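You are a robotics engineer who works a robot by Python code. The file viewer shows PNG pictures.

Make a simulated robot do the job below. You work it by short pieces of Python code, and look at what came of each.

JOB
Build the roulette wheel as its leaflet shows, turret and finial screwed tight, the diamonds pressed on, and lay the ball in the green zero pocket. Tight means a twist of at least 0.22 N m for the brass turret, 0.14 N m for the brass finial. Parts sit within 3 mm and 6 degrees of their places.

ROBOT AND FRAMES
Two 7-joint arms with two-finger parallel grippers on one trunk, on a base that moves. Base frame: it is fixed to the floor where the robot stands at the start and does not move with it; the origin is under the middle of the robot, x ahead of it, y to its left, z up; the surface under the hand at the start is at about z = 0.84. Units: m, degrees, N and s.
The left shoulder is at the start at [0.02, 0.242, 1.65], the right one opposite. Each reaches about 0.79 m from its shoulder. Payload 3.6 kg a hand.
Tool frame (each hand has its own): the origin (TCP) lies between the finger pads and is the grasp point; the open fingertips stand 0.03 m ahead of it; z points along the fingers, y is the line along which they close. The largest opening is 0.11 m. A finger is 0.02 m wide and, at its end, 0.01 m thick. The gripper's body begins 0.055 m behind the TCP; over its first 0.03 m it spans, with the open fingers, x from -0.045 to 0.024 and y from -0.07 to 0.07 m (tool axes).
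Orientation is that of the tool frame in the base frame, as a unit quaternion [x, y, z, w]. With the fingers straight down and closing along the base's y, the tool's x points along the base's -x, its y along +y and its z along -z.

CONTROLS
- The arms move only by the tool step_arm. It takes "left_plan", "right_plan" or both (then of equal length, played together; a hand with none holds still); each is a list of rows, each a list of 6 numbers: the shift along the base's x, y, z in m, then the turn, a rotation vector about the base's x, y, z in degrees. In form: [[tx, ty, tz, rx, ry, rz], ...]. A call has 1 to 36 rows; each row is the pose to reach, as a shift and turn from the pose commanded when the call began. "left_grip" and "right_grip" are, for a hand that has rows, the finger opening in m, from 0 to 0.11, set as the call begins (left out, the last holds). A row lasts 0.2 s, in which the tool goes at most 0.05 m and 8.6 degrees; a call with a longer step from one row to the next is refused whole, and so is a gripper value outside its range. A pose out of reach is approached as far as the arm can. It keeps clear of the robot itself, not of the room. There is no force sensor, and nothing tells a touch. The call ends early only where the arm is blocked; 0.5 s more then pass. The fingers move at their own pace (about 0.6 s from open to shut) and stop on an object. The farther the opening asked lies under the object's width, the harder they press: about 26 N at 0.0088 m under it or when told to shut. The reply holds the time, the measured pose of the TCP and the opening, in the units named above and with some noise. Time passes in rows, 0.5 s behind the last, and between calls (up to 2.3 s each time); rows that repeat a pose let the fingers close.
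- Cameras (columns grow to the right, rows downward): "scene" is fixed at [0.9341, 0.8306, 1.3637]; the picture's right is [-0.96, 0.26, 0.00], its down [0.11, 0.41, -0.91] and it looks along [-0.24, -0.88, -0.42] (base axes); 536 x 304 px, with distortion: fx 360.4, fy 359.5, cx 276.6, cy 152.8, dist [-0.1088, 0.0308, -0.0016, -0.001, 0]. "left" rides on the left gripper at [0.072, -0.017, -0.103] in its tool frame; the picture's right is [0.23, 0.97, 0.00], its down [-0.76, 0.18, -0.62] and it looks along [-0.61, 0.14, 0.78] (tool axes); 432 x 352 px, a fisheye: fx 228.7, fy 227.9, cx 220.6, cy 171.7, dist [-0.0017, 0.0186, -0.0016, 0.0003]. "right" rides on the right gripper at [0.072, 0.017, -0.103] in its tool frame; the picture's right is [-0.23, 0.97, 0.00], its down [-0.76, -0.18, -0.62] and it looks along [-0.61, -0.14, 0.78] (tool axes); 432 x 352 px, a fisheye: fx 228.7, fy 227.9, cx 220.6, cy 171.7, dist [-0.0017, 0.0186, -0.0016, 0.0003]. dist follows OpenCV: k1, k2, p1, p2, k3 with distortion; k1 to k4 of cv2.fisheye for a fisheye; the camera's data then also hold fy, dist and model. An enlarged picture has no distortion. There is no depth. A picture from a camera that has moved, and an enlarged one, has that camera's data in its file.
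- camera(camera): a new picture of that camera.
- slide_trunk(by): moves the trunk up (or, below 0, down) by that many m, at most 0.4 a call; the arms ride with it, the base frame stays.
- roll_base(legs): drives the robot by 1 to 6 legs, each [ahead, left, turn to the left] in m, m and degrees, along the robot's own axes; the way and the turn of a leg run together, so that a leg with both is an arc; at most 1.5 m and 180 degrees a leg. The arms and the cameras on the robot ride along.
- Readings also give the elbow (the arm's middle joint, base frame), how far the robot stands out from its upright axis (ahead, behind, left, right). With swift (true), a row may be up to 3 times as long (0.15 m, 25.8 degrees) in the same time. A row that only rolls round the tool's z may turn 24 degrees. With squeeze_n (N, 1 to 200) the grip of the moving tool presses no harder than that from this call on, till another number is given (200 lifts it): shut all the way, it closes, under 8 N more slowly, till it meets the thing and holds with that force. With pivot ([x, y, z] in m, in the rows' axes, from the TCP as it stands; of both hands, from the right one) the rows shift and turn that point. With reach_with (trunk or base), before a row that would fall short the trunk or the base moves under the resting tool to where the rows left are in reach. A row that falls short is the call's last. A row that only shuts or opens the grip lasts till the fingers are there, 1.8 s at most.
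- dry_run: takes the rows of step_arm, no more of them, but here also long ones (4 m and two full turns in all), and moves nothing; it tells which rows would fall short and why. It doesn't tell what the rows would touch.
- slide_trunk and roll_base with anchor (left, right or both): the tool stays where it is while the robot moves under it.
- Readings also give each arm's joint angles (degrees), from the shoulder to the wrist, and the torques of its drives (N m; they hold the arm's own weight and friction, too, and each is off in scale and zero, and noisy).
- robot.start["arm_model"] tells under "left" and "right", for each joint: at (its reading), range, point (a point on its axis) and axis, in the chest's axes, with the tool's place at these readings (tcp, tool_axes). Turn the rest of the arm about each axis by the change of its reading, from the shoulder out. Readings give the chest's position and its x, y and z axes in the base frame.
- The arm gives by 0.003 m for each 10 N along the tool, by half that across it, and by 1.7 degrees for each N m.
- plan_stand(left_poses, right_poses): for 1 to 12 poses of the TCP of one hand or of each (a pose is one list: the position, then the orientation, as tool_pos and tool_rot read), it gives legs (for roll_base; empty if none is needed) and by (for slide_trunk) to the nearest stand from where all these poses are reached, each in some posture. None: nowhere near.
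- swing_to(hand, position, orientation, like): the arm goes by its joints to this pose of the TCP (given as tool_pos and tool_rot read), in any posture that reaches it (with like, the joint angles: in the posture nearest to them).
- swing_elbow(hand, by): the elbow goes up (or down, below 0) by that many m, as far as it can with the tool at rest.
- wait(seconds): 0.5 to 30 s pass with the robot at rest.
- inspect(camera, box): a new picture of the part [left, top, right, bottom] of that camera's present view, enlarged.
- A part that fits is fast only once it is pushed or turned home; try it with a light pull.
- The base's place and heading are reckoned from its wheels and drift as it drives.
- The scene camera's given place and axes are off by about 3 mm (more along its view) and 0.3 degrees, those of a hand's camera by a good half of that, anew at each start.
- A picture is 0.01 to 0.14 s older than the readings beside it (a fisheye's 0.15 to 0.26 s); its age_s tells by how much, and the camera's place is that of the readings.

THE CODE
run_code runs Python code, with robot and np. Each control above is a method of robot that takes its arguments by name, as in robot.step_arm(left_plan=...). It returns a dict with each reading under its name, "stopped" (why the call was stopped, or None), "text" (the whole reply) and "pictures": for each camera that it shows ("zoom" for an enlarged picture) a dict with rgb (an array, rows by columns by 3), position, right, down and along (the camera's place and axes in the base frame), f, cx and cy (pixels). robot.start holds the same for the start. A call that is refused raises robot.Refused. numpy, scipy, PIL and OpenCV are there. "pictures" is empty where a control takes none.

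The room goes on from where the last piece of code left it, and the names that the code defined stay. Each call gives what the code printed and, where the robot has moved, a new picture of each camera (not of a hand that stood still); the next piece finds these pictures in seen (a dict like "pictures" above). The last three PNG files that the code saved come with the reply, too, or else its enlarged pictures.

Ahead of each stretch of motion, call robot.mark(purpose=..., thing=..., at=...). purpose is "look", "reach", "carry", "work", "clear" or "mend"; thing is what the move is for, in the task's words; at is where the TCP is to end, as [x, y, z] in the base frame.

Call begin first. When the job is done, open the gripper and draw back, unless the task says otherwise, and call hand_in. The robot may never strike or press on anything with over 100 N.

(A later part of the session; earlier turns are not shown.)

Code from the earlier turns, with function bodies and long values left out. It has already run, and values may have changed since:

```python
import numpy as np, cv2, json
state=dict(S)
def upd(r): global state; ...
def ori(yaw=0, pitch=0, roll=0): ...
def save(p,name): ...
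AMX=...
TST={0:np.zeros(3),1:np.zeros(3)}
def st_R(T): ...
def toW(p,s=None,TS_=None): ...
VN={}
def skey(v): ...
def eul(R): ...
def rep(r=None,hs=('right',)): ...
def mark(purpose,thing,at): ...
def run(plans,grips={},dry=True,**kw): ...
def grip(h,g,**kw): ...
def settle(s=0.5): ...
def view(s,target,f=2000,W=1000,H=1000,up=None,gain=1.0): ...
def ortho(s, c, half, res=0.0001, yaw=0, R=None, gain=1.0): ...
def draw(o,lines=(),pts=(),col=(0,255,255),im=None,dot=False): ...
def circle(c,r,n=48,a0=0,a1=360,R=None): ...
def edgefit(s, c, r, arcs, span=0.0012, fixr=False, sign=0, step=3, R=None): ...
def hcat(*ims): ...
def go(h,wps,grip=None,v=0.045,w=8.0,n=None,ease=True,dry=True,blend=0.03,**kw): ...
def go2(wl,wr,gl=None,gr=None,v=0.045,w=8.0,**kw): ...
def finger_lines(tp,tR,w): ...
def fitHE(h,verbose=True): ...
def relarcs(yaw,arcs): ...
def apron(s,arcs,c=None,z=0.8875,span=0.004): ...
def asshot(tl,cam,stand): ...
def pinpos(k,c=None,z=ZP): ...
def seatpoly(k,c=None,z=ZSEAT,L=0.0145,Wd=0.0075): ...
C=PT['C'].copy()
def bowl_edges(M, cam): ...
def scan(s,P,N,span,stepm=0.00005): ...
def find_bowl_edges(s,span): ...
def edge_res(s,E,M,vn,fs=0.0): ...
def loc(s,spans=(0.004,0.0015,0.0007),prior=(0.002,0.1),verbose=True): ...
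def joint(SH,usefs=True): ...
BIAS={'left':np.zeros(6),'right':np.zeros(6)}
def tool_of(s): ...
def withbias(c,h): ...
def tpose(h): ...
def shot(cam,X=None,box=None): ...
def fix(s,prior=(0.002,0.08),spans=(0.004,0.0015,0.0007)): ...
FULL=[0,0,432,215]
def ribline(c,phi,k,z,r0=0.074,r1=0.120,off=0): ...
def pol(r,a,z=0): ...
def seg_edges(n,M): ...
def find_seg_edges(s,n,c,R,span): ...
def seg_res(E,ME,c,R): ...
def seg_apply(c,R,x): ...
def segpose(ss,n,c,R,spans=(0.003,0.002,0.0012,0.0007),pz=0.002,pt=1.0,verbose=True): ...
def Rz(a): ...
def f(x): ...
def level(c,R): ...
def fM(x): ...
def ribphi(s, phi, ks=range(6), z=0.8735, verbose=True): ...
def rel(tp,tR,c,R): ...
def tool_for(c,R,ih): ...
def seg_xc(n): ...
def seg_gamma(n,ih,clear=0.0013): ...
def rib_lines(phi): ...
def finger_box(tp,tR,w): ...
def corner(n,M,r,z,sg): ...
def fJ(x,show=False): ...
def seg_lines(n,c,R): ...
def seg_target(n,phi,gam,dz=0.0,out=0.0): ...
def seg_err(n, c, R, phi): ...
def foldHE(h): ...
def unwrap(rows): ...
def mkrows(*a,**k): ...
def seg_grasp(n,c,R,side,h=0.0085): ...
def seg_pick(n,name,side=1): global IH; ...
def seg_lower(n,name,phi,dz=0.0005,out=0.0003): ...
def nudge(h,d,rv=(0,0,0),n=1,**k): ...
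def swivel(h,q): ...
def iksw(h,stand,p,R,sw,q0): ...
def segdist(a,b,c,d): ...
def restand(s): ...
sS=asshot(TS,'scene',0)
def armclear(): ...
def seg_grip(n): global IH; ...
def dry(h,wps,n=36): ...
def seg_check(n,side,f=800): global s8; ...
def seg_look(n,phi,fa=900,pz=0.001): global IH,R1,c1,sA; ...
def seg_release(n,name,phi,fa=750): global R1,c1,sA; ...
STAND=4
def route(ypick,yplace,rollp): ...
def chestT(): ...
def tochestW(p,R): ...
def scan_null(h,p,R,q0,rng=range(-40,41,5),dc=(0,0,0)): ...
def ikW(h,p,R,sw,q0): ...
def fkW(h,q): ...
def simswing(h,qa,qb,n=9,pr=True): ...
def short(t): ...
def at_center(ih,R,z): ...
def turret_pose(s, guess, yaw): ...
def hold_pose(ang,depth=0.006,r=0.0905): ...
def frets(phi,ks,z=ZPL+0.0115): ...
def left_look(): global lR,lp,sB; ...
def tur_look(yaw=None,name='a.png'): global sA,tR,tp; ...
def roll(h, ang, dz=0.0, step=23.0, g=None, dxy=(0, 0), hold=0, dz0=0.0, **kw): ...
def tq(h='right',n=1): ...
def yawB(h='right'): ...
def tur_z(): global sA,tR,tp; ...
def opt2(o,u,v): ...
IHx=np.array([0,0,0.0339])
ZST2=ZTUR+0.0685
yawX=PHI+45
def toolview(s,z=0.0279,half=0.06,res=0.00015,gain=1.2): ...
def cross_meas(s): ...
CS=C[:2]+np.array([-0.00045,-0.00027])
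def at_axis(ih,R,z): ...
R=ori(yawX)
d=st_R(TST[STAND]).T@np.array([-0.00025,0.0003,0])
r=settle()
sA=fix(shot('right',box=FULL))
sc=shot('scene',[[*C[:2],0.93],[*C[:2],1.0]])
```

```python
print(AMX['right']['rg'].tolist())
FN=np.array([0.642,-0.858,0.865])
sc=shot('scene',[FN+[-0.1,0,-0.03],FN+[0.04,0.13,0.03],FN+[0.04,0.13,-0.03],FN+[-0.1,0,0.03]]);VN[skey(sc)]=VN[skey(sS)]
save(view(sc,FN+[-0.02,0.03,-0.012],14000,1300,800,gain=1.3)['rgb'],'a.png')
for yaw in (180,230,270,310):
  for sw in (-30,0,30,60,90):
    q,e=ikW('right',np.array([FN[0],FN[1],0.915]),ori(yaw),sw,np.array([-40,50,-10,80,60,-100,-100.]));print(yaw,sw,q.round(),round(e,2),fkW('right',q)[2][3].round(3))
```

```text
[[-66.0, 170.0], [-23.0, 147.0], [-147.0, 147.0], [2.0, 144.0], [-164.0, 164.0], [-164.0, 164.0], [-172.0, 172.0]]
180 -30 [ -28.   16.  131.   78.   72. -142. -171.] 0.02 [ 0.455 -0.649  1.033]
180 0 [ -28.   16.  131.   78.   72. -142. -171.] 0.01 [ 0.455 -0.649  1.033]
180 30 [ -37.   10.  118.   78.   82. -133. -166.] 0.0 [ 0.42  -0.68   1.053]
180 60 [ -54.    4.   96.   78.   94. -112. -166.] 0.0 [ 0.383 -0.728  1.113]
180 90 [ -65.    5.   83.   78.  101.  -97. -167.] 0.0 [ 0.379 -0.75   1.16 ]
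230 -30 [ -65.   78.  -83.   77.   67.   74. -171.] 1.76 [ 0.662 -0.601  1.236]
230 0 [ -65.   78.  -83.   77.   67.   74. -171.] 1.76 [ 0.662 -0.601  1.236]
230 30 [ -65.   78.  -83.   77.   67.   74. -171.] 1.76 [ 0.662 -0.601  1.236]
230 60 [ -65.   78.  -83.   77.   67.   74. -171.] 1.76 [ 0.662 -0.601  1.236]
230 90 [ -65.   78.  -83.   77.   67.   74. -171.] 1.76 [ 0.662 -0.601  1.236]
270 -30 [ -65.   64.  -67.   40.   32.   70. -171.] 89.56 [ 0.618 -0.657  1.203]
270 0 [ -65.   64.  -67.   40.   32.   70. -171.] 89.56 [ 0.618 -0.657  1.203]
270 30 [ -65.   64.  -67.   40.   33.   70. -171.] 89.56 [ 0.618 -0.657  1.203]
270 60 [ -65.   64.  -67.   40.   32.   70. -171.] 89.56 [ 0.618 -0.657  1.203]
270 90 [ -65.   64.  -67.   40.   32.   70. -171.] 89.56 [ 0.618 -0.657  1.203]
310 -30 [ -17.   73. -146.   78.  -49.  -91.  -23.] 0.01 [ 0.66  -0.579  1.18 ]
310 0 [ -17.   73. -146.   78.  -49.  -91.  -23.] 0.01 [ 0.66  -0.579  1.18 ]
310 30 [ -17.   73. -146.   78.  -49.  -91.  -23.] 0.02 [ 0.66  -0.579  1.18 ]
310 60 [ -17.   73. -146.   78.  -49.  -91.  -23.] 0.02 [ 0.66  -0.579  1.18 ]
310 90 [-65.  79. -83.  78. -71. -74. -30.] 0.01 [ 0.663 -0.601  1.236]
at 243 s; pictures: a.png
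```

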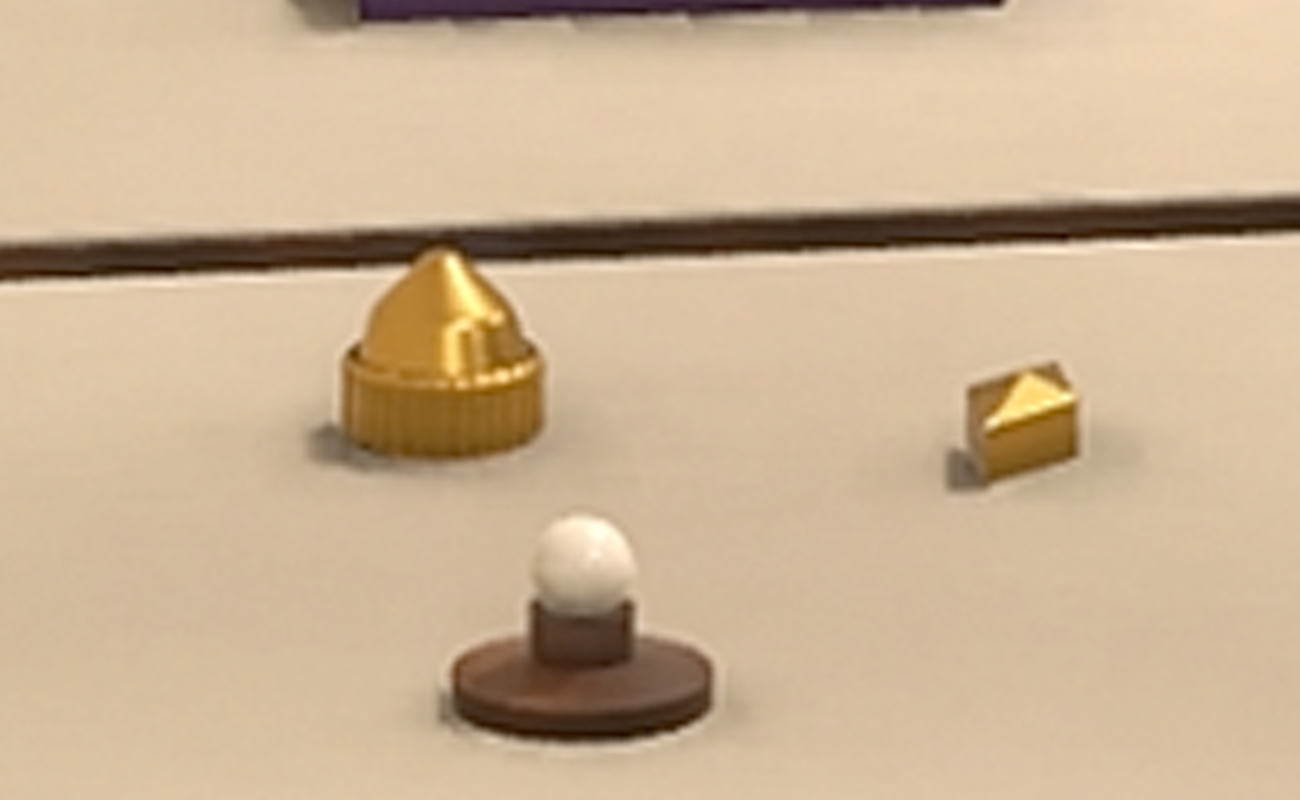

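```python
qn=np.array(state['right_joint angles']);p,R=tpose('right')
q1,e=ikW('right',p+[0,0,0.04],R,swivel('right',qn),qn);print('lifted',q1.round(),e)
rng=np.random.default_rng(0);rg=AMX['right']['rg']
def allik(h,p,R,n=150):
    out=[];rg=AMX[h]['rg']
    for i in range(n):
        q0=rg[:,0]+(rg[:,1]-rg[:,0])*rng.random(7);sw=rng.uniform(-180,180)
        q,e=ikW(h,p,R,sw,q0)
        if e<0.1 and not any(np.abs(q-o).max()<12 for o in out): out.append(q)
    return out
hF=np.array([FN[0],FN[1],0.92])
sols=allik('right',hF,ori(120))
for q in sorted(sols,key=lambda q:swivel('right',q)):
    ps,tl=simswing('right',q1,q,21,False)
    print('sw %.0f'%swivel('right',q),q.round().astype(int).tolist(),'elb',fkW('right',q)[2][3].round(2),'dq',np.abs(q-q1)[:6].max().round(),'minz %.3f tilt %.0f xmax %.2f'%(ps[:,2].min(),tl.max(),ps[:,0].max()))
```

```text
lifted [ 130.   79. -138.  140.  111.  -92.   23.] 1.279557865649673e-12
sw -129 [78, 107, 146, 78, 58, 62, -56] elb [ 0.65 -0.62  1.28] dq 284.0 minz 0.920 tilt 164 xmax 0.64
sw -129 [78, 107, 146, 78, -89, -62, 157] elb [ 0.65 -0.62  1.28] dq 284.0 minz 0.920 tilt 136 xmax 0.74
sw -119 [97, 102, 119, 78, -77, -70, 158] elb [ 0.66 -0.61  1.25] dq 257.0 minz 0.920 tilt 133 xmax 0.75
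sw -114 [110, 101, 102, 78, 67, 74, -62] elb [ 0.66 -0.6   1.24] dq 240.0 minz 0.920 tilt 161 xmax 0.64
sw -113 [-65, 79, -84, 78, -70, -75, 160] elb [ 0.66 -0.6   1.24] dq 195.0 minz 0.774 tilt 44 xmax 0.72
sw -113 [-65, 79, -84, 78, 67, 75, -62] elb [ 0.66 -0.6   1.24] dq 195.0 minz 0.736 tilt 30 xmax 0.64
sw -108 [128, 101, 80, 78, 69, 79, -63] elb [ 0.66 -0.59  1.23] dq 218.0 minz 0.920 tilt 161 xmax 0.64
sw -99 [152, 104, 49, 78, 74, 86, -66] elb [ 0.66 -0.58  1.2 ] dq 187.0 minz 0.920 tilt 162 xmax 0.64
sw -99 [153, 104, 48, 78, -56, -86, 165] elb [ 0.66 -0.58  1.2 ] dq 186.0 minz 0.920 tilt 125 xmax 0.78
sw -93 [-18, 73, -146, 78, -50, -92, 167] elb [ 0.66 -0.58  1.18] dq 160.0 minz 0.795 tilt 50 xmax 0.74
sw -92 [-18, 73, -146, 78, 76, 92, -67] elb [ 0.66 -0.58  1.18] dq 183.0 minz 0.742 tilt 30 xmax 0.64
sw -86 [169, 110, 22, 78, -42, -97, 171] elb [ 0.66 -0.57  1.16] dq 161.0 minz 0.920 tilt 116 xmax 0.82
sw -85 [169, 111, 22, 78, 79, 98, -68] elb [ 0.66 -0.57  1.16] dq 189.0 minz 0.920 tilt 165 xmax 0.64
sw -32 [169, 142, -22, 78, 25, -138, -144] elb [ 0.56 -0.59  1.05] dq 117.0 minz 0.920 tilt 75 xmax 0.93
sw -25 [167, 146, -26, 78, 103, 141, -67] elb [ 0.55 -0.59  1.04] dq 233.0 minz 0.920 tilt 167 xmax 0.82
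sw -12 [-18, 27, 146, 78, 50, -146, -125] elb [ 0.51 -0.61  1.03] dq 284.0 minz 0.920 tilt 63 xmax 0.93
sw -12 [-18, 27, 146, 78, 113, 146, -62] elb [ 0.51 -0.61  1.03] dq 284.0 minz 0.920 tilt 163 xmax 0.98
sw 30 [-37, 10, 119, 78, 163, 135, -25] elb [ 0.42 -0.68  1.05] dq 257.0 minz 0.856 tilt 136 xmax 0.95
sw 31 [-38, 10, 118, 78, 84, -134, -105] elb [ 0.42 -0.68  1.06] dq 256.0 minz 0.854 tilt 43 xmax 0.79
sw 61 [-55, 4, 96, 78, 95, -112, -105] elb [ 0.38 -0.73  1.12] dq 234.0 minz 0.796 tilt 44 xmax 0.70
sw 77 [-65, 4, 84, 78, -139, 98, 13] elb [ 0.38 -0.75  1.16] dq 250.0 minz 0.807 tilt 114 xmax 0.70
sw 77 [-65, 4, 84, 78, 101, -98, -107] elb [ 0.38 -0.75  1.16] dq 222.0 minz 0.770 tilt 48 xmax 0.66
at 243 s; pictures: none, as the robot has not moved
```

```python
for mid,sw in (([0.68,-0.55,1.03],50),([0.66,-0.45,1.04],55),([0.69,-0.62,1.02],55)):
    q2,e=ikW('right',np.array(mid),ori(150),sw,np.array([-20,40,30,120,100,-130,-60.]));print(mid,q2.round(),round(e,3));simswing('right',q1,q2)
```

```text
[0.68, -0.55, 1.03] [ -48.   19.   85.  129.  139. -163.  -35.] 0.0
    [ 0.513 -0.234  1.038] tilt 0 yaw 141 [ 0.7  -0.45  1.3 ]
    [ 0.489 -0.202  1.056] tilt 4 yaw 160 [ 0.69 -0.4   1.29]
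    [ 0.444 -0.174  1.07 ] tilt 5 yaw 178 [ 0.68 -0.36  1.25]
    [ 0.408 -0.156  1.084] tilt 12 yaw -170 [ 0.66 -0.34  1.19]
    [ 0.409 -0.146  1.092] tilt 22 yaw -165 [ 0.64 -0.36  1.11]
    [ 0.458 -0.158  1.074] tilt 30 yaw -168 [ 0.61 -0.42  1.05]
    [ 0.542 -0.219  1.03 ] tilt 30 yaw -180 [ 0.57 -0.51  1.02]
    [ 0.628 -0.357  0.994] tilt 20 yaw 163 [ 0.52 -0.61  1.03]
    [ 0.68 -0.55  1.03] tilt 0 yaw 150 [ 0.47 -0.7   1.1 ]
[0.66, -0.45, 1.04] [ -48.   33.   73.  137.  139. -156.  -15.] 0.0
    [ 0.513 -0.234  1.038] tilt 0 yaw 141 [ 0.7  -0.45  1.3 ]
    [ 0.489 -0.214  1.05 ] tilt 2 yaw 157 [ 0.7  -0.4   1.29]
    [ 0.452 -0.196  1.058] tilt 2 yaw 171 [ 0.69 -0.37  1.25]
    [ 0.421 -0.184  1.066] tilt 8 yaw -179 [ 0.68 -0.36  1.2 ]
    [ 0.415 -0.179  1.071] tilt 16 yaw -175 [ 0.66 -0.38  1.13]
    [ 0.446 -0.188  1.063] tilt 23 yaw -178 [ 0.64 -0.43  1.08]
    [ 0.51  -0.228  1.039] tilt 23 yaw 173 [ 0.61 -0.51  1.05]
    [ 0.589 -0.317  1.019] tilt 16 yaw 161 [ 0.57 -0.6   1.06]
    [ 0.66 -0.45  1.04] tilt 0 yaw 150 [ 0.53 -0.68  1.11]
[0.69, -0.62, 1.02] [ -53.   14.   90.  120.  124. -146.  -64.] 0.0
    [ 0.513 -0.234  1.038] tilt 0 yaw 141 [ 0.7  -0.45  1.3 ]
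    [ 0.487 -0.192  1.055] tilt 4 yaw 163 [ 0.69 -0.39  1.29]
    [ 0.437 -0.156  1.069] tilt 8 yaw -178 [ 0.68 -0.35  1.24]
    [ 0.397 -0.131  1.084] tilt 17 yaw -165 [ 0.66 -0.34  1.18]
    [ 0.404 -0.118  1.088] tilt 29 yaw -159 [ 0.63 -0.36  1.1 ]
    [ 0.467 -0.132  1.059] tilt 36 yaw -164 [ 0.59 -0.43  1.04]
    [ 0.564 -0.215  0.998] tilt 35 yaw -178 [ 0.55 -0.52  1.01]
    [ 0.652 -0.391  0.958] tilt 23 yaw 164 [ 0.49 -0.63  1.03]
    [ 0.69 -0.62  1.02] tilt 0 yaw 150 [ 0.44 -0.72  1.11]
at 243 s; pictures: none, as the robot has not moved
```

```python
p,R=tpose('right');mark('clear','cross',p+[0,0,0.03])
r=run({'right':[[0,0,0,0,0,0],[0,0,0,0,0,0],[0,0,0.012,0,0,0],[0,0,0.03,0,0,0]]},{'right':0.044},True,squeeze_n=200);rep(r)
mark('reach','finial',hF)
qn=np.array(state['right_joint angles']);p,R=tpose('right')
q,e=ikW('right',p,R,66,np.array([14,63,-12,140,126,-141,43.]));print(q.round(),e);dz=fkW('right',q)[2][3][2]-toW(state['right_elbow'])[2];print(dz)
r=upd(robot.swing_elbow(hand='right',by=float(dz)));rep(r);print(swivel('right',np.array(state['right_joint angles'])))
wps=[(np.array([0.62,-0.30,1.025]),ori(141)),(np.array([0.68,-0.48,1.0]),ori(138)),(np.array([0.67,-0.72,0.965]),ori(132)),(hF,ori(130))]
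print(dry('right',wps))
sA=shot('right',box=FULL);save(view(sA,[*CS,0.97],1200,700,700)['rgb'],'a.png')
```

```text
t=244.3 
  right [ 0.5134 -0.2335  1.0277] [141.46  -0.16  -0.14] w=0.0440 j [109, 81, -120, 140, 108, -94, 24] elb [ 0.7   -0.446  1.283] tq [6.99, -2.11, 5.22, 0.65, -0.16, -0.04, 0.04]
[  14.   64.  -13.  139.  123. -138.   40.] 3.391021114703509e-12
-0.14393100053603924
t=246.9 
  right [ 0.5128 -0.2343  1.0289] [141.44  -0.03   0.  ] w=0.0440 j [13, 63, -12, 140, 124, -140, 42] elb [ 0.666 -0.465  1.133] tq [6.85, 7.59, 4.97, 1.82, -0.21, -0.13, 0.08]
65.06285265218389
every row is in reach
at 247 s; pictures: scene, right, a.png
```

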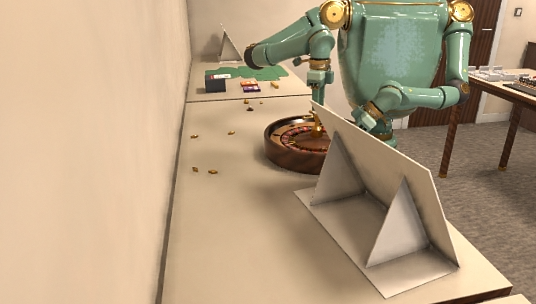

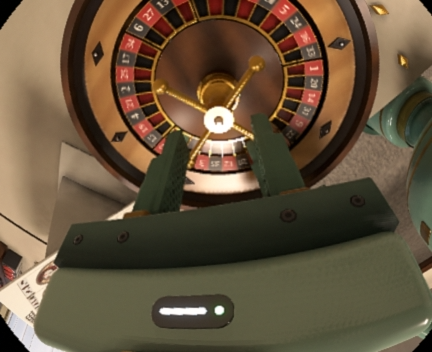

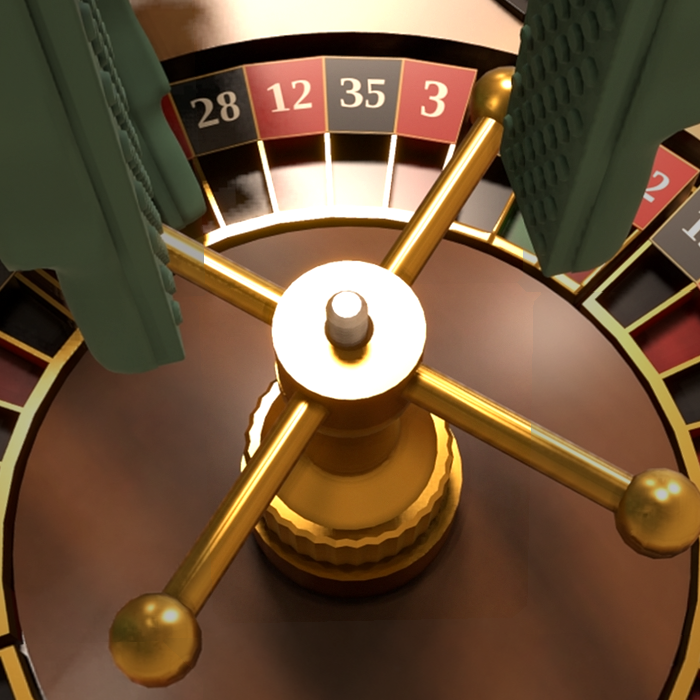

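```python
sA=fix(shot('right',box=FULL))
r=go('right',wps);BIAS['right']=np.zeros(6);r=settle();rep(r);print(swivel('right',np.array(state['right_joint angles'])))
s20=shot('right',box=FULL);tp,tR=s20['tool']
o=ortho(s20,[FN[0],FN[1],0.851],0.035,0.00008,yaw=eul(tR)[0],gain=1.2);save(o['rgb'],'a.png')
```

```text
loc right n [106, 103, 54] med 0.38 in 1.00 dW [-0.1897  1.4401 -1.0258] rot [0.02 0.09 0.02]
  tool [ 0.5138 -0.2341  1.0276] [141.44   0.1    0.01]
t=252.2 
  right [ 0.6425 -0.8585  0.9193] [129.92  -0.34  -0.24] w=0.0440 j [-42, 7, 113, 78, 86, -128, -116] elb [ 0.404 -0.696  1.067] tq [-13.7, 5.79, 4.36, 4.28, -0.13, -0.05, 0.05]
38.40681914198466
at 252 s; pictures: scene, right, a.png
```

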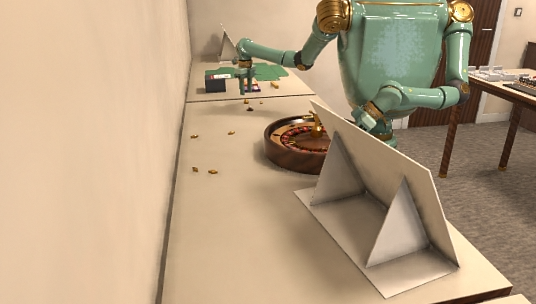

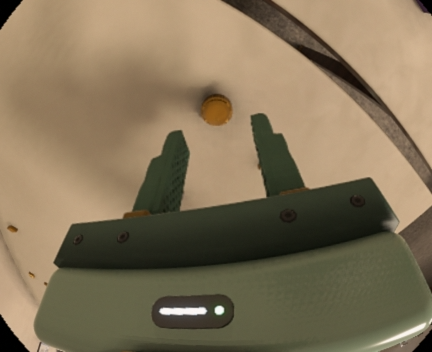

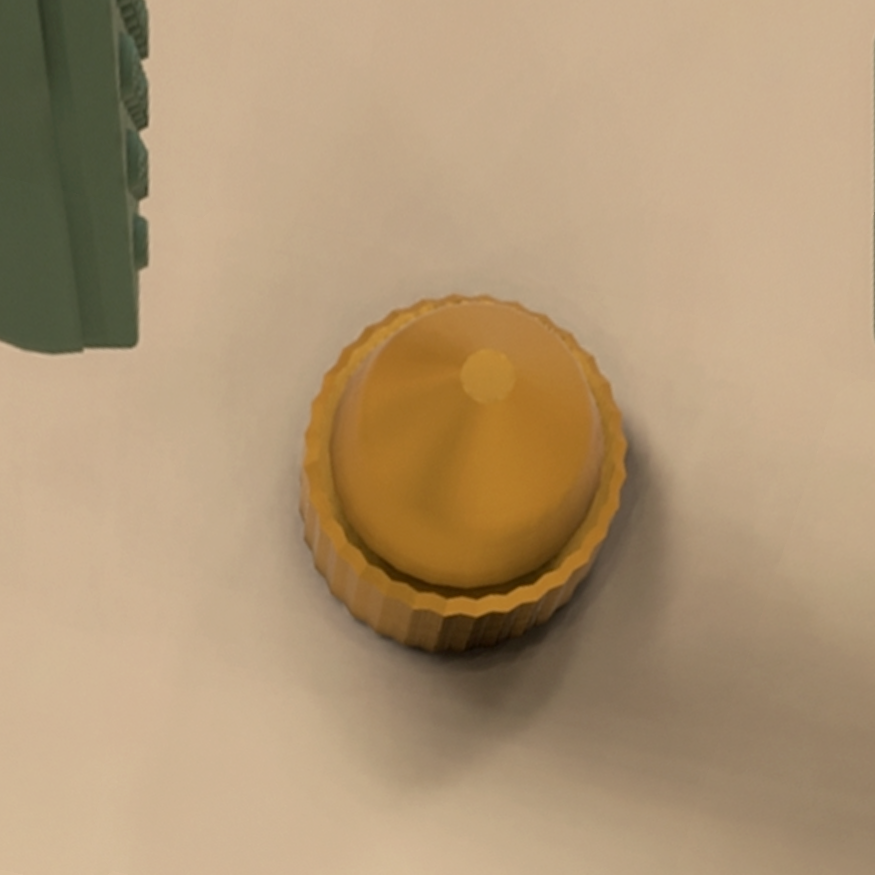

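```python
F0=opt2(o,465,455);print(F0)
def fin_meas(s,g,yaw):
    # g: guess of the underside centre
    a=edgefit(s,g+[0,0,0.010],0.0108,relarcs(yaw,[(100,260)]),span=0.0008);b=edgefit(s,g+[0,0,0.0245],0.002,[(0,360)],span=0.0008);print('  dome foot',a,'\n  tip',b);return a,b
a20,b20=fin_meas(s20,np.array([F0[0],F0[1],0.841]),130)
tgt=np.array([F0[0],F0[1],0.8730]);mark('reach','finial',tgt)
r=go('right',[(tgt,ori(130))],v=0.02);r=settle();rep(r)
s21=shot('right',box=FULL);tp,tR=s21['tool']
a21,b21=fin_meas(s21,np.array([F0[0],F0[1],0.841]),130);print(tR.inv().apply(a21[0]-tp)*1000,tR.inv().apply(b21[0]-tp)*1000)
o=ortho(s21,[tp[0],tp[1],0.851],0.035,0.00008,yaw=eul(tR)[0],gain=1.2);save(o['rgb'],'a.png')
```

```text
[ 0.6446 -0.8577  0.851 ]
  dome foot (array([ 0.6446, -0.8581,  0.851 ]), np.float64(0.011037797797218429), 0.117, 0.74) 
  tip (array([ 0.6447, -0.8579,  0.8655]), np.float64(0.0019661594225144335), 0.02, 0.97)
t=254.0 
  right [ 0.6431 -0.8583  0.8724] [129.8   -0.19  -0.27] w=0.0440 j [-38, 8, 111, 72, 76, -118, -124] elb [ 0.413 -0.681  1.056] tq [-13.6, 5.75, 3.85, 4.69, -0.12, -0.06, 0.1]
  dome foot (array([ 0.6441, -0.8583,  0.851 ]), np.float64(0.011011454822026602), 0.121, 0.67) 
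  tip (array([ 0.6446, -0.857 ,  0.8655]), np.float64(0.0021488618211463507), 0.093, 0.62)
[ 0.5861 -0.6107 21.4456] [-0.0842 -1.8763  6.9491]
at 254 s; pictures: scene, right, a.png
```

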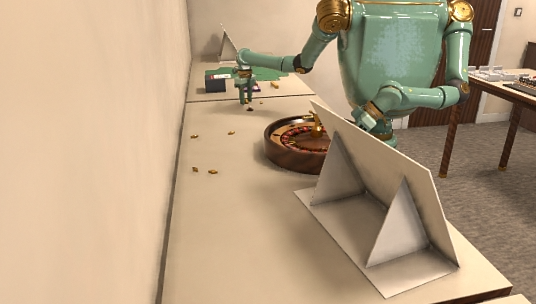

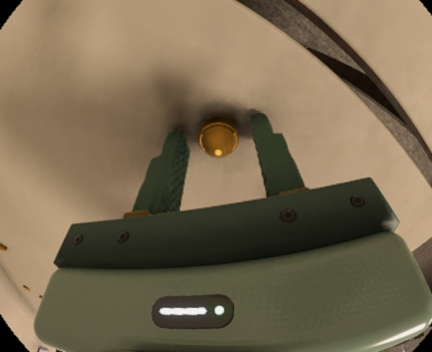

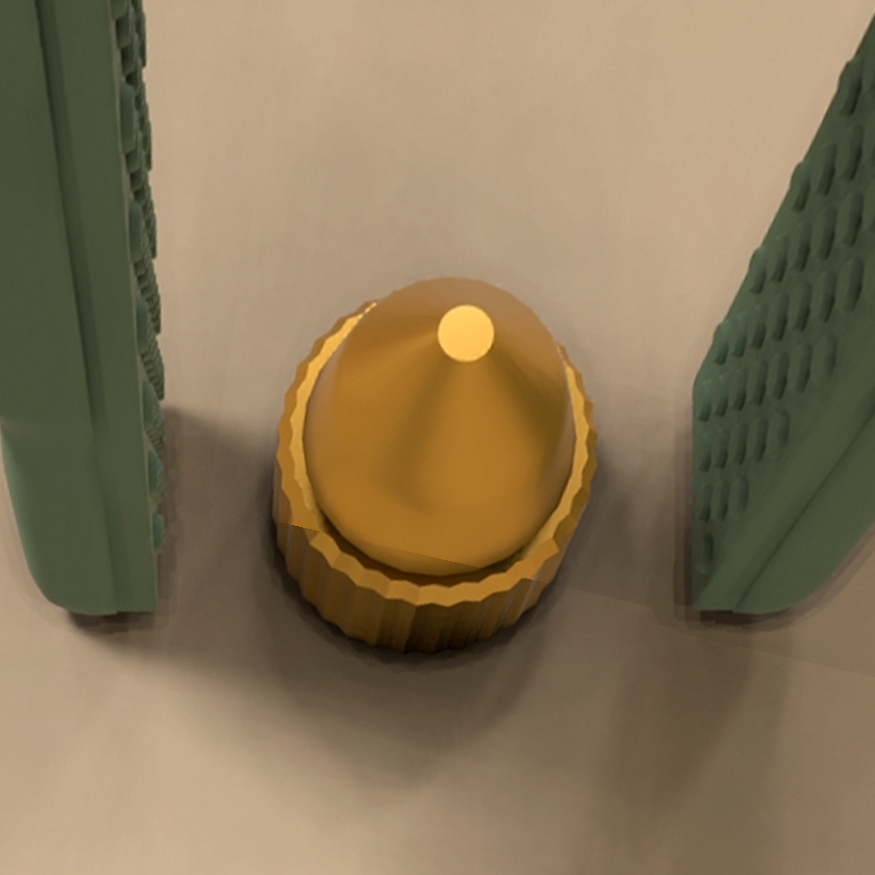

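```python
r=grip('right',0.0);r=settle();rep(r)
s22=shot('right',box=FULL);tp,tR=s22['tool']
o=toolview(s22,0.0214,0.022,0.00005);save(o['rgb'],'a.png')
b=edgefit(s22,tp+tR.apply([0,0,0.0069]),0.002,[(0,360)],span=0.0012);print(b,tR.inv().apply(b[0]-tp)*1000)
b=edgefit(s21,s21['tool'][0]+s21['tool'][1].apply([0,0,0.0069]),0.002,[(0,360)],span=0.0012);print(b,s21['tool'][1].inv().apply(b[0]-s21['tool'][0])*1000)
```

```text
t=255.2 
  right [ 0.6436 -0.858   0.8738] [129.83   0.14  -0.12] w=0.0244 j [-38, 8, 111, 72, 76, -118, -124] elb [ 0.414 -0.682  1.057] tq [-12.87, 5.62, 3.65, 4.16, -0.14, -0.15, 0.06]
(array([ 0.644 , -0.8591,  0.8669]), np.float64(0.001952549034395908), 0.015, 1.0) [1.1303 0.4346 6.8963]
(array([ 0.6437, -0.8592,  0.8655]), np.float64(0.0019588754559932697), 0.006, 1.0) [0.9803 0.1912 6.9024]
at 255 s; pictures: scene, right, a.png
```

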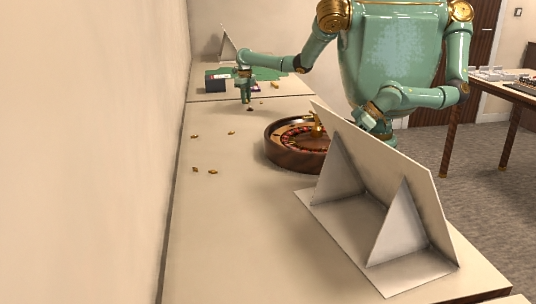

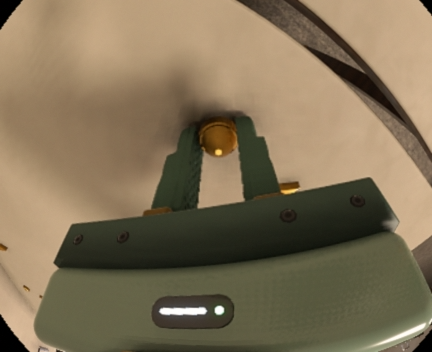

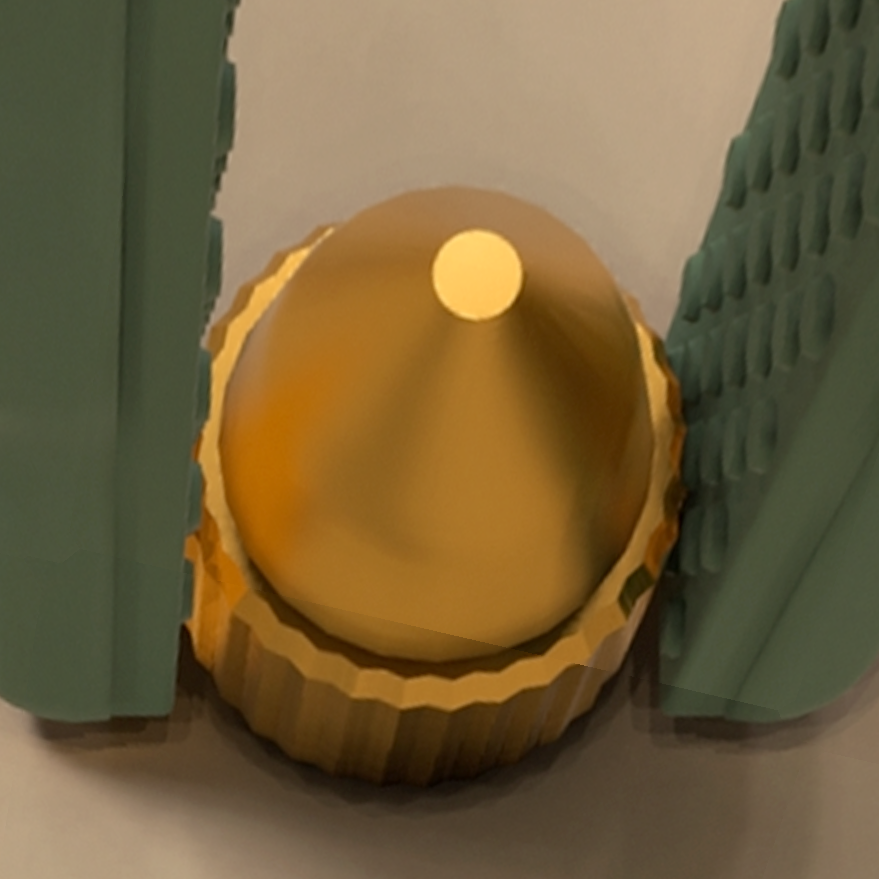

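```python
p,R=tpose('right');pre=np.array([0.552,-0.245,1.028])
wps=[(p+[0,0,0.06],R),(np.array([0.668,-0.73,0.985]),ori(155)),(np.array([0.68,-0.50,1.015]),ori(225)),(np.array([0.625,-0.31,1.028]),ori(290)),(pre,ori(322))]
mark('carry','finial',[CS[0],CS[1],1.01])
r=go('right',wps);r=settle();rep(r);print(swivel('right',np.array(state['right_joint angles'])),state["right joints allow a turn about the tool's z of"])
sA=fix(shot('right',box=FULL));tp,tR=sA['tool']
sc=shot('scene',[tp+[-0.04,0,-0.06],tp+[0.04,0,0.02]]);VN[skey(sc)]=VN[skey(sS)]
save(hcat(toolview(sA,0.0214,0.022,0.00005)['rgb'],view(sc,tp+[0,0,-0.02],16000,880,880,gain=1.3)['rgb']),'a.png')
b=edgefit(sA,tp+tR.apply([0.001,0.0004,0.0069]),0.002,[(0,360)],span=0.0008);print(b,tR.inv().apply(b[0]-tp)*1000)
```

```text
t=261.9 
  right [ 0.5527 -0.2436  1.027 ] [-37.87   0.17   0.06] w=0.0244 j [0, 66, 3, 137, 122, -134, -152] elb [ 0.666 -0.498  1.146] tq [5.64, 8.79, 5.31, 2.03, -0.13, -0.07, 0.09]
66.94278901094557 [330.0, -40.0]
loc right n [109, 113, 64] med 0.38 in 1.00 dW [-0.3237 -0.5442 -0.0812] rot [0.05 0.09 0.06]
  tool [ 0.5522 -0.244   1.0268] [-37.8    0.06   0.05]
(array([ 0.5516, -0.243 ,  1.0199]), np.float64(0.0019245110623406349), 0.014, 0.93) [1.1981 0.4244 6.8998]
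at 262 s; pictures: scene, right, a.png
```

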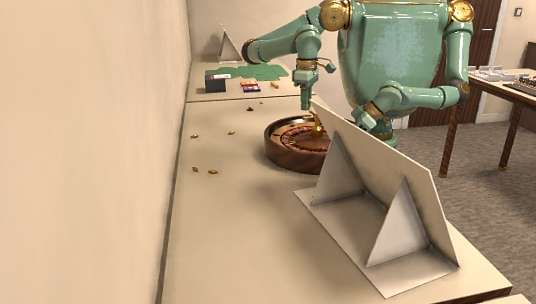

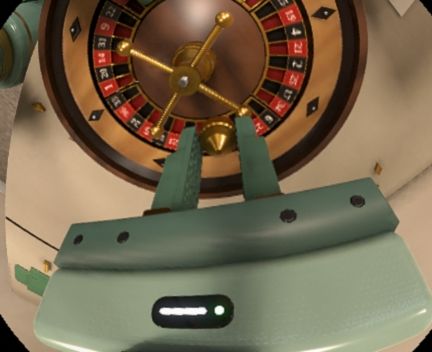

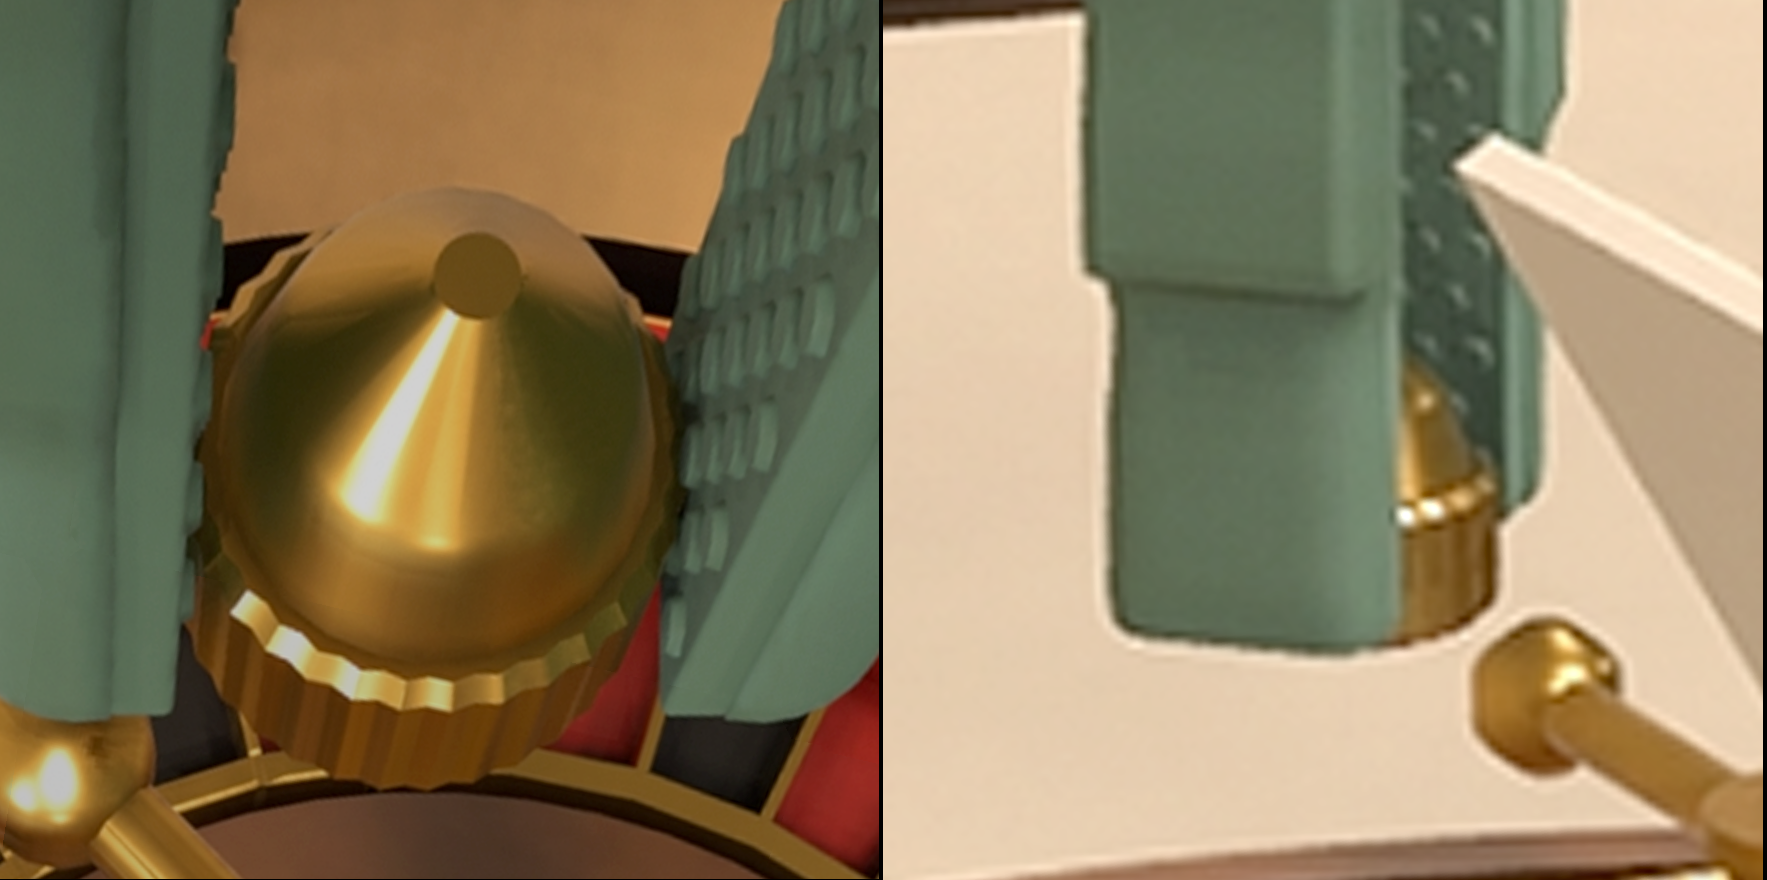

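```python
v=view(sc,tp+[0,0,-0.024],24000,900,900,gain=1.3)
def T_(P): return tp+tR.apply(np.array(P,float)/1000)
def tcirc(x0,z,R): a=np.linspace(0,2*np.pi,60);return T_(np.c_[x0+R*np.cos(a),R*np.sin(a),z+0*a])
fl=[]
for sg in (1,-1):
    y0,y1=sg*12.4,sg*22.6
    fl.append(T_([[-10,y0,29.8],[10,y0,29.8],[10,y1,29.8],[-10,y1,29.8],[-10,y0,29.8]]))
    for x in (-10,10):
        for y in (y0,y1): fl.append(T_([[x,y,29.8],[x,y,8]]))
ims=[]
for x0,zb,R_ in ((0.0,31.4,12.8),(-0.9,32.9,13.0)):
    im=draw(v,fl,[],(255,0,0));im=draw(v,[tcirc(x0,zb,R_),tcirc(x0,zb-8.5,R_)],[],(0,0,255),im=im);ims.append(im)
save(hcat(*ims),'a.png')
```

```text
at 262 s; pictures: a.png
```

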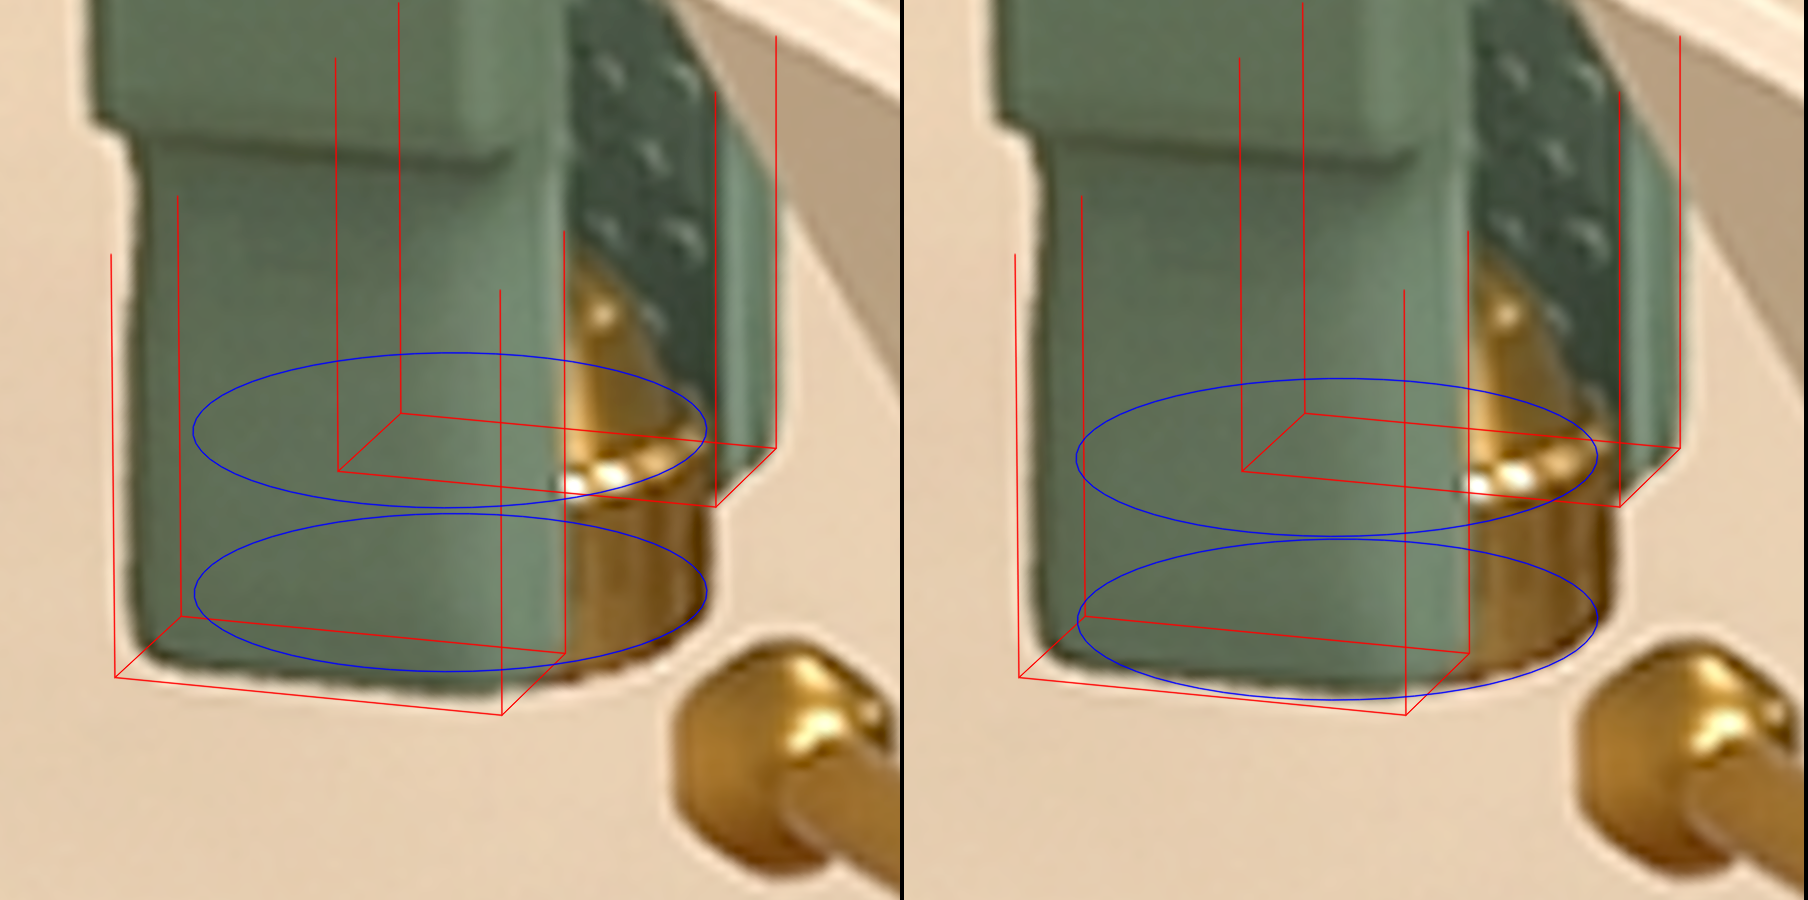

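```python
IHf=np.array([-0.0003,0.0001,0.0325])
def stud_tip(s):
    b=edgefit(s,np.array([CS[0],CS[1],ZST2]),0.0023,[(0,360)],span=0.0009);print('stud tip',b,(b[0][:2]-CS)*1000);return b
b=stud_tip(sA);yaw=eul(tR)[0]
hb=edgefit(sA,np.array([CS[0],CS[1],0.9757]),0.011,[(0,360)],span=0.001);print('hub',hb,(hb[0][:2]-CS)*1000)
R=ori(325);t1=at_axis(IHf,R,ZST2+0.008);t2=at_axis(IHf,R,ZST2+0.002)
r=go('right',[(t1,R),(t2,R)],v=0.015,blend=0.004);r=settle();rep(r)
def fin_look():
    global sA,tp,tR
    sA=fix(shot('right',box=FULL));tp,tR=sA['tool'];u=tp+tR.apply(IHf)
    b=edgefit(sA,tp+tR.apply([0.001,0.0004,0.0069]),0.002,[(0,360)],span=0.0012);print('tip in hand',tR.inv().apply(b[0]-tp)*1000,b[1:])
    print('underside',u,'off',(u[:2]-CS)*1000,'over stud top %.1f, over hub %.1f'%((u[2]-ZST2)*1000,(u[2]-0.9757)*1000))
    v=view(sA,tp+tR.apply([0,0,0.035]),2400,900,900,gain=1.2)
    save(draw(v,[circle(np.array([CS[0],CS[1],0.9757]),0.011,60)],[],(0,255,255)),'a.png')
fin_look()
```

```text
stud tip (array([ 0.5138, -0.2347,  0.9828]), np.float64(0.0022181514348525826), 0.069, 0.72) [ 0.515  -0.0796]
hub (array([ 0.5142, -0.2345,  0.9757]), np.float64(0.01100751639697442), 0.021, 0.93) [0.9704 0.127 ]
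t=263.5 
  right [ 0.5127 -0.2347  1.0182] [-35.31  -0.1   -0.18] w=0.0244 j [12, 64, -13, 139, 120, -136, -145] elb [ 0.666 -0.466  1.135] tq [6.39, 8.35, 5.25, 2.23, -0.14, -0.05, 0.08]
loc right n [123, 101, 48] med 0.45 in 0.99 dW [-0.504  -0.6946 -0.9869] rot [ 0.06 -0.05  0.18]
  tool [ 0.5129 -0.2348  1.0174] [-35.19   0.01  -0.1 ]
tip in hand [1.2215 0.4286 6.8999] (np.float64(0.0019258429903204327), 0.015, 0.94)
underside [ 0.5132 -0.2349  0.9849] off [-0.1059 -0.2592] over stud top 2.1, over hub 9.2
at 263 s; pictures: scene, right, a.png
```

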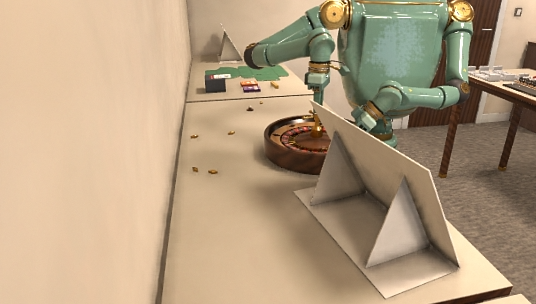

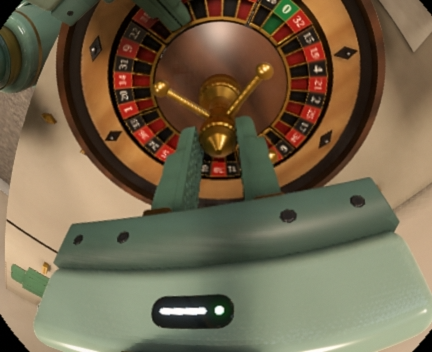

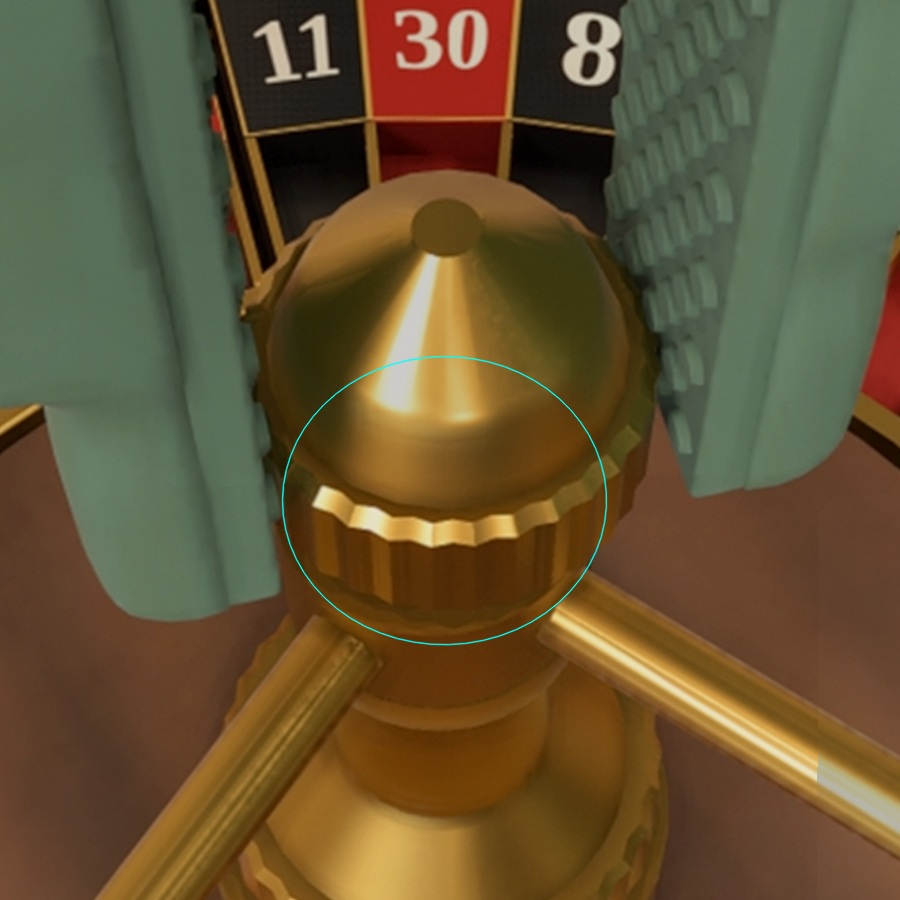

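```python
CS=CS+np.array([0.0002,0])
d=st_R(TST[STAND]).T@np.array([0.00035,0.0002,0])
r=run({'right':[[d[0],d[1],-0.001,0,0,0],[d[0],d[1],-0.0035,0,0,0],[d[0],d[1],-0.0065,0,0,0]]},dry=False);r=settle();rep(r);fin_look()
```

```text
t=264.8 
  right [ 0.5132 -0.2344  1.0122] [-35.12   0.05   0.02] w=0.0244 j [11, 63, -13, 139, 119, -135, -146] elb [ 0.664 -0.473  1.132] tq [5.5, 7.72, 3.85, 1.34, -0.34, -0.08, 0.08]
loc right n [122, 100, 48] med 0.47 in 0.99 dW [-0.0767 -0.466   0.277 ] rot [ 0.02 -0.02  0.09]
  tool [ 0.5135 -0.2343  1.0134] [-35.21   0.05  -0.03]
tip in hand [1.3073 0.4241 6.8997] (np.float64(0.0019303193650163193), 0.009, 0.95)
underside [ 0.5138 -0.2344  0.981 ] off [0.3605 0.2108] over stud top -1.8, over hub 5.3
at 265 s; pictures: scene, right, a.png
```

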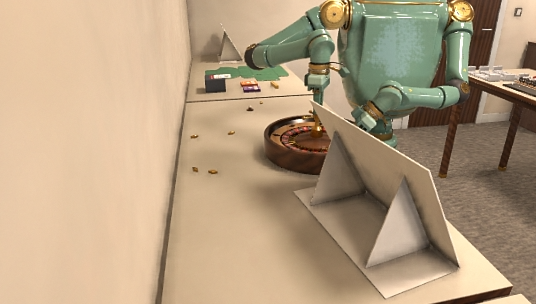

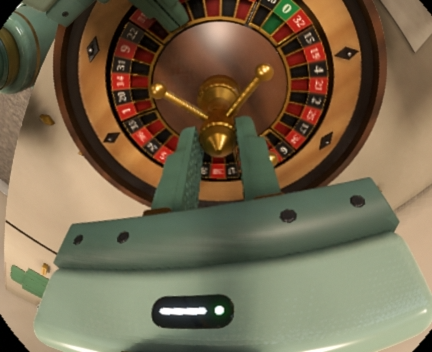

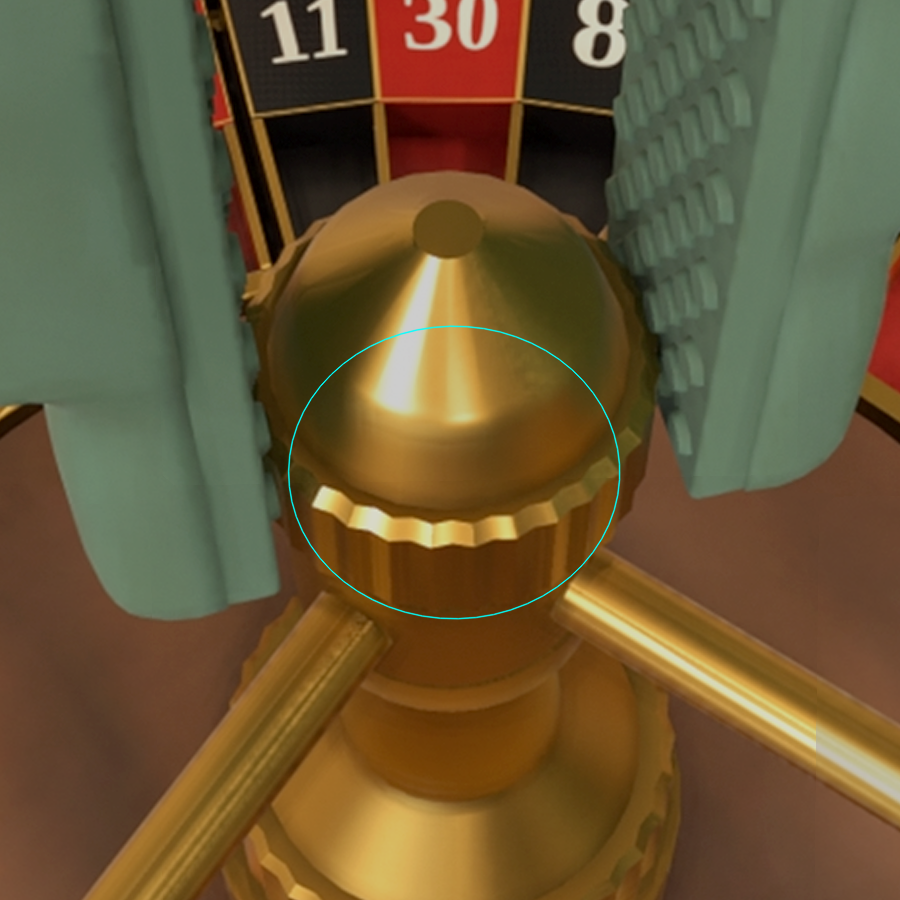

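```python
p,R=tpose('right');mark('work','finial',p);print(state["right joints allow a turn about the tool's z of"])
r=roll('right',320,step=20);r=settle();rep(r,('right','left'));print(state["right joints allow a turn about the tool's z of"]);fin_look()
```

```text
[330.0, -40.0]
t=269.1 
  right [ 0.5131 -0.2354  1.0134] [ 4.84  0.03 -0.18] w=0.0244 j [34, 78, -43, 139, 109, -109, 165] elb [ 0.691 -0.459  1.211] tq [5.88, 6.57, 4.57, 1.42, -0.09, 0.35, 0.07]
  left [ 0.418  -0.199   0.9061] [-20.8   41.56   0.29] w=0.0002 j [42, -6, -74, 82, 70, -70, -7] elb [ 0.01  -0.182  1.034] tq [9.94, -7.87, 4.75, 5.82, 0.23, 0.52, -0.02]
[10.0, -360.0]
loc right n [122, 108, 48] med 0.45 in 0.99 dW [ 0.5792  0.9461 -0.4431] rot [0.05 0.14 0.01]
  tool [ 0.5134 -0.234   1.0124] [ 4.76 -0.13 -0.14]
tip in hand [1.3217 0.4132 6.9007] (np.float64(0.0019370646998019899), 0.017, 1.0)
underside [ 0.5137 -0.234   0.9799] off [0.1869 0.6368] over stud top -2.9, over hub 4.2
at 269 s; pictures: scene, right, a.png
```

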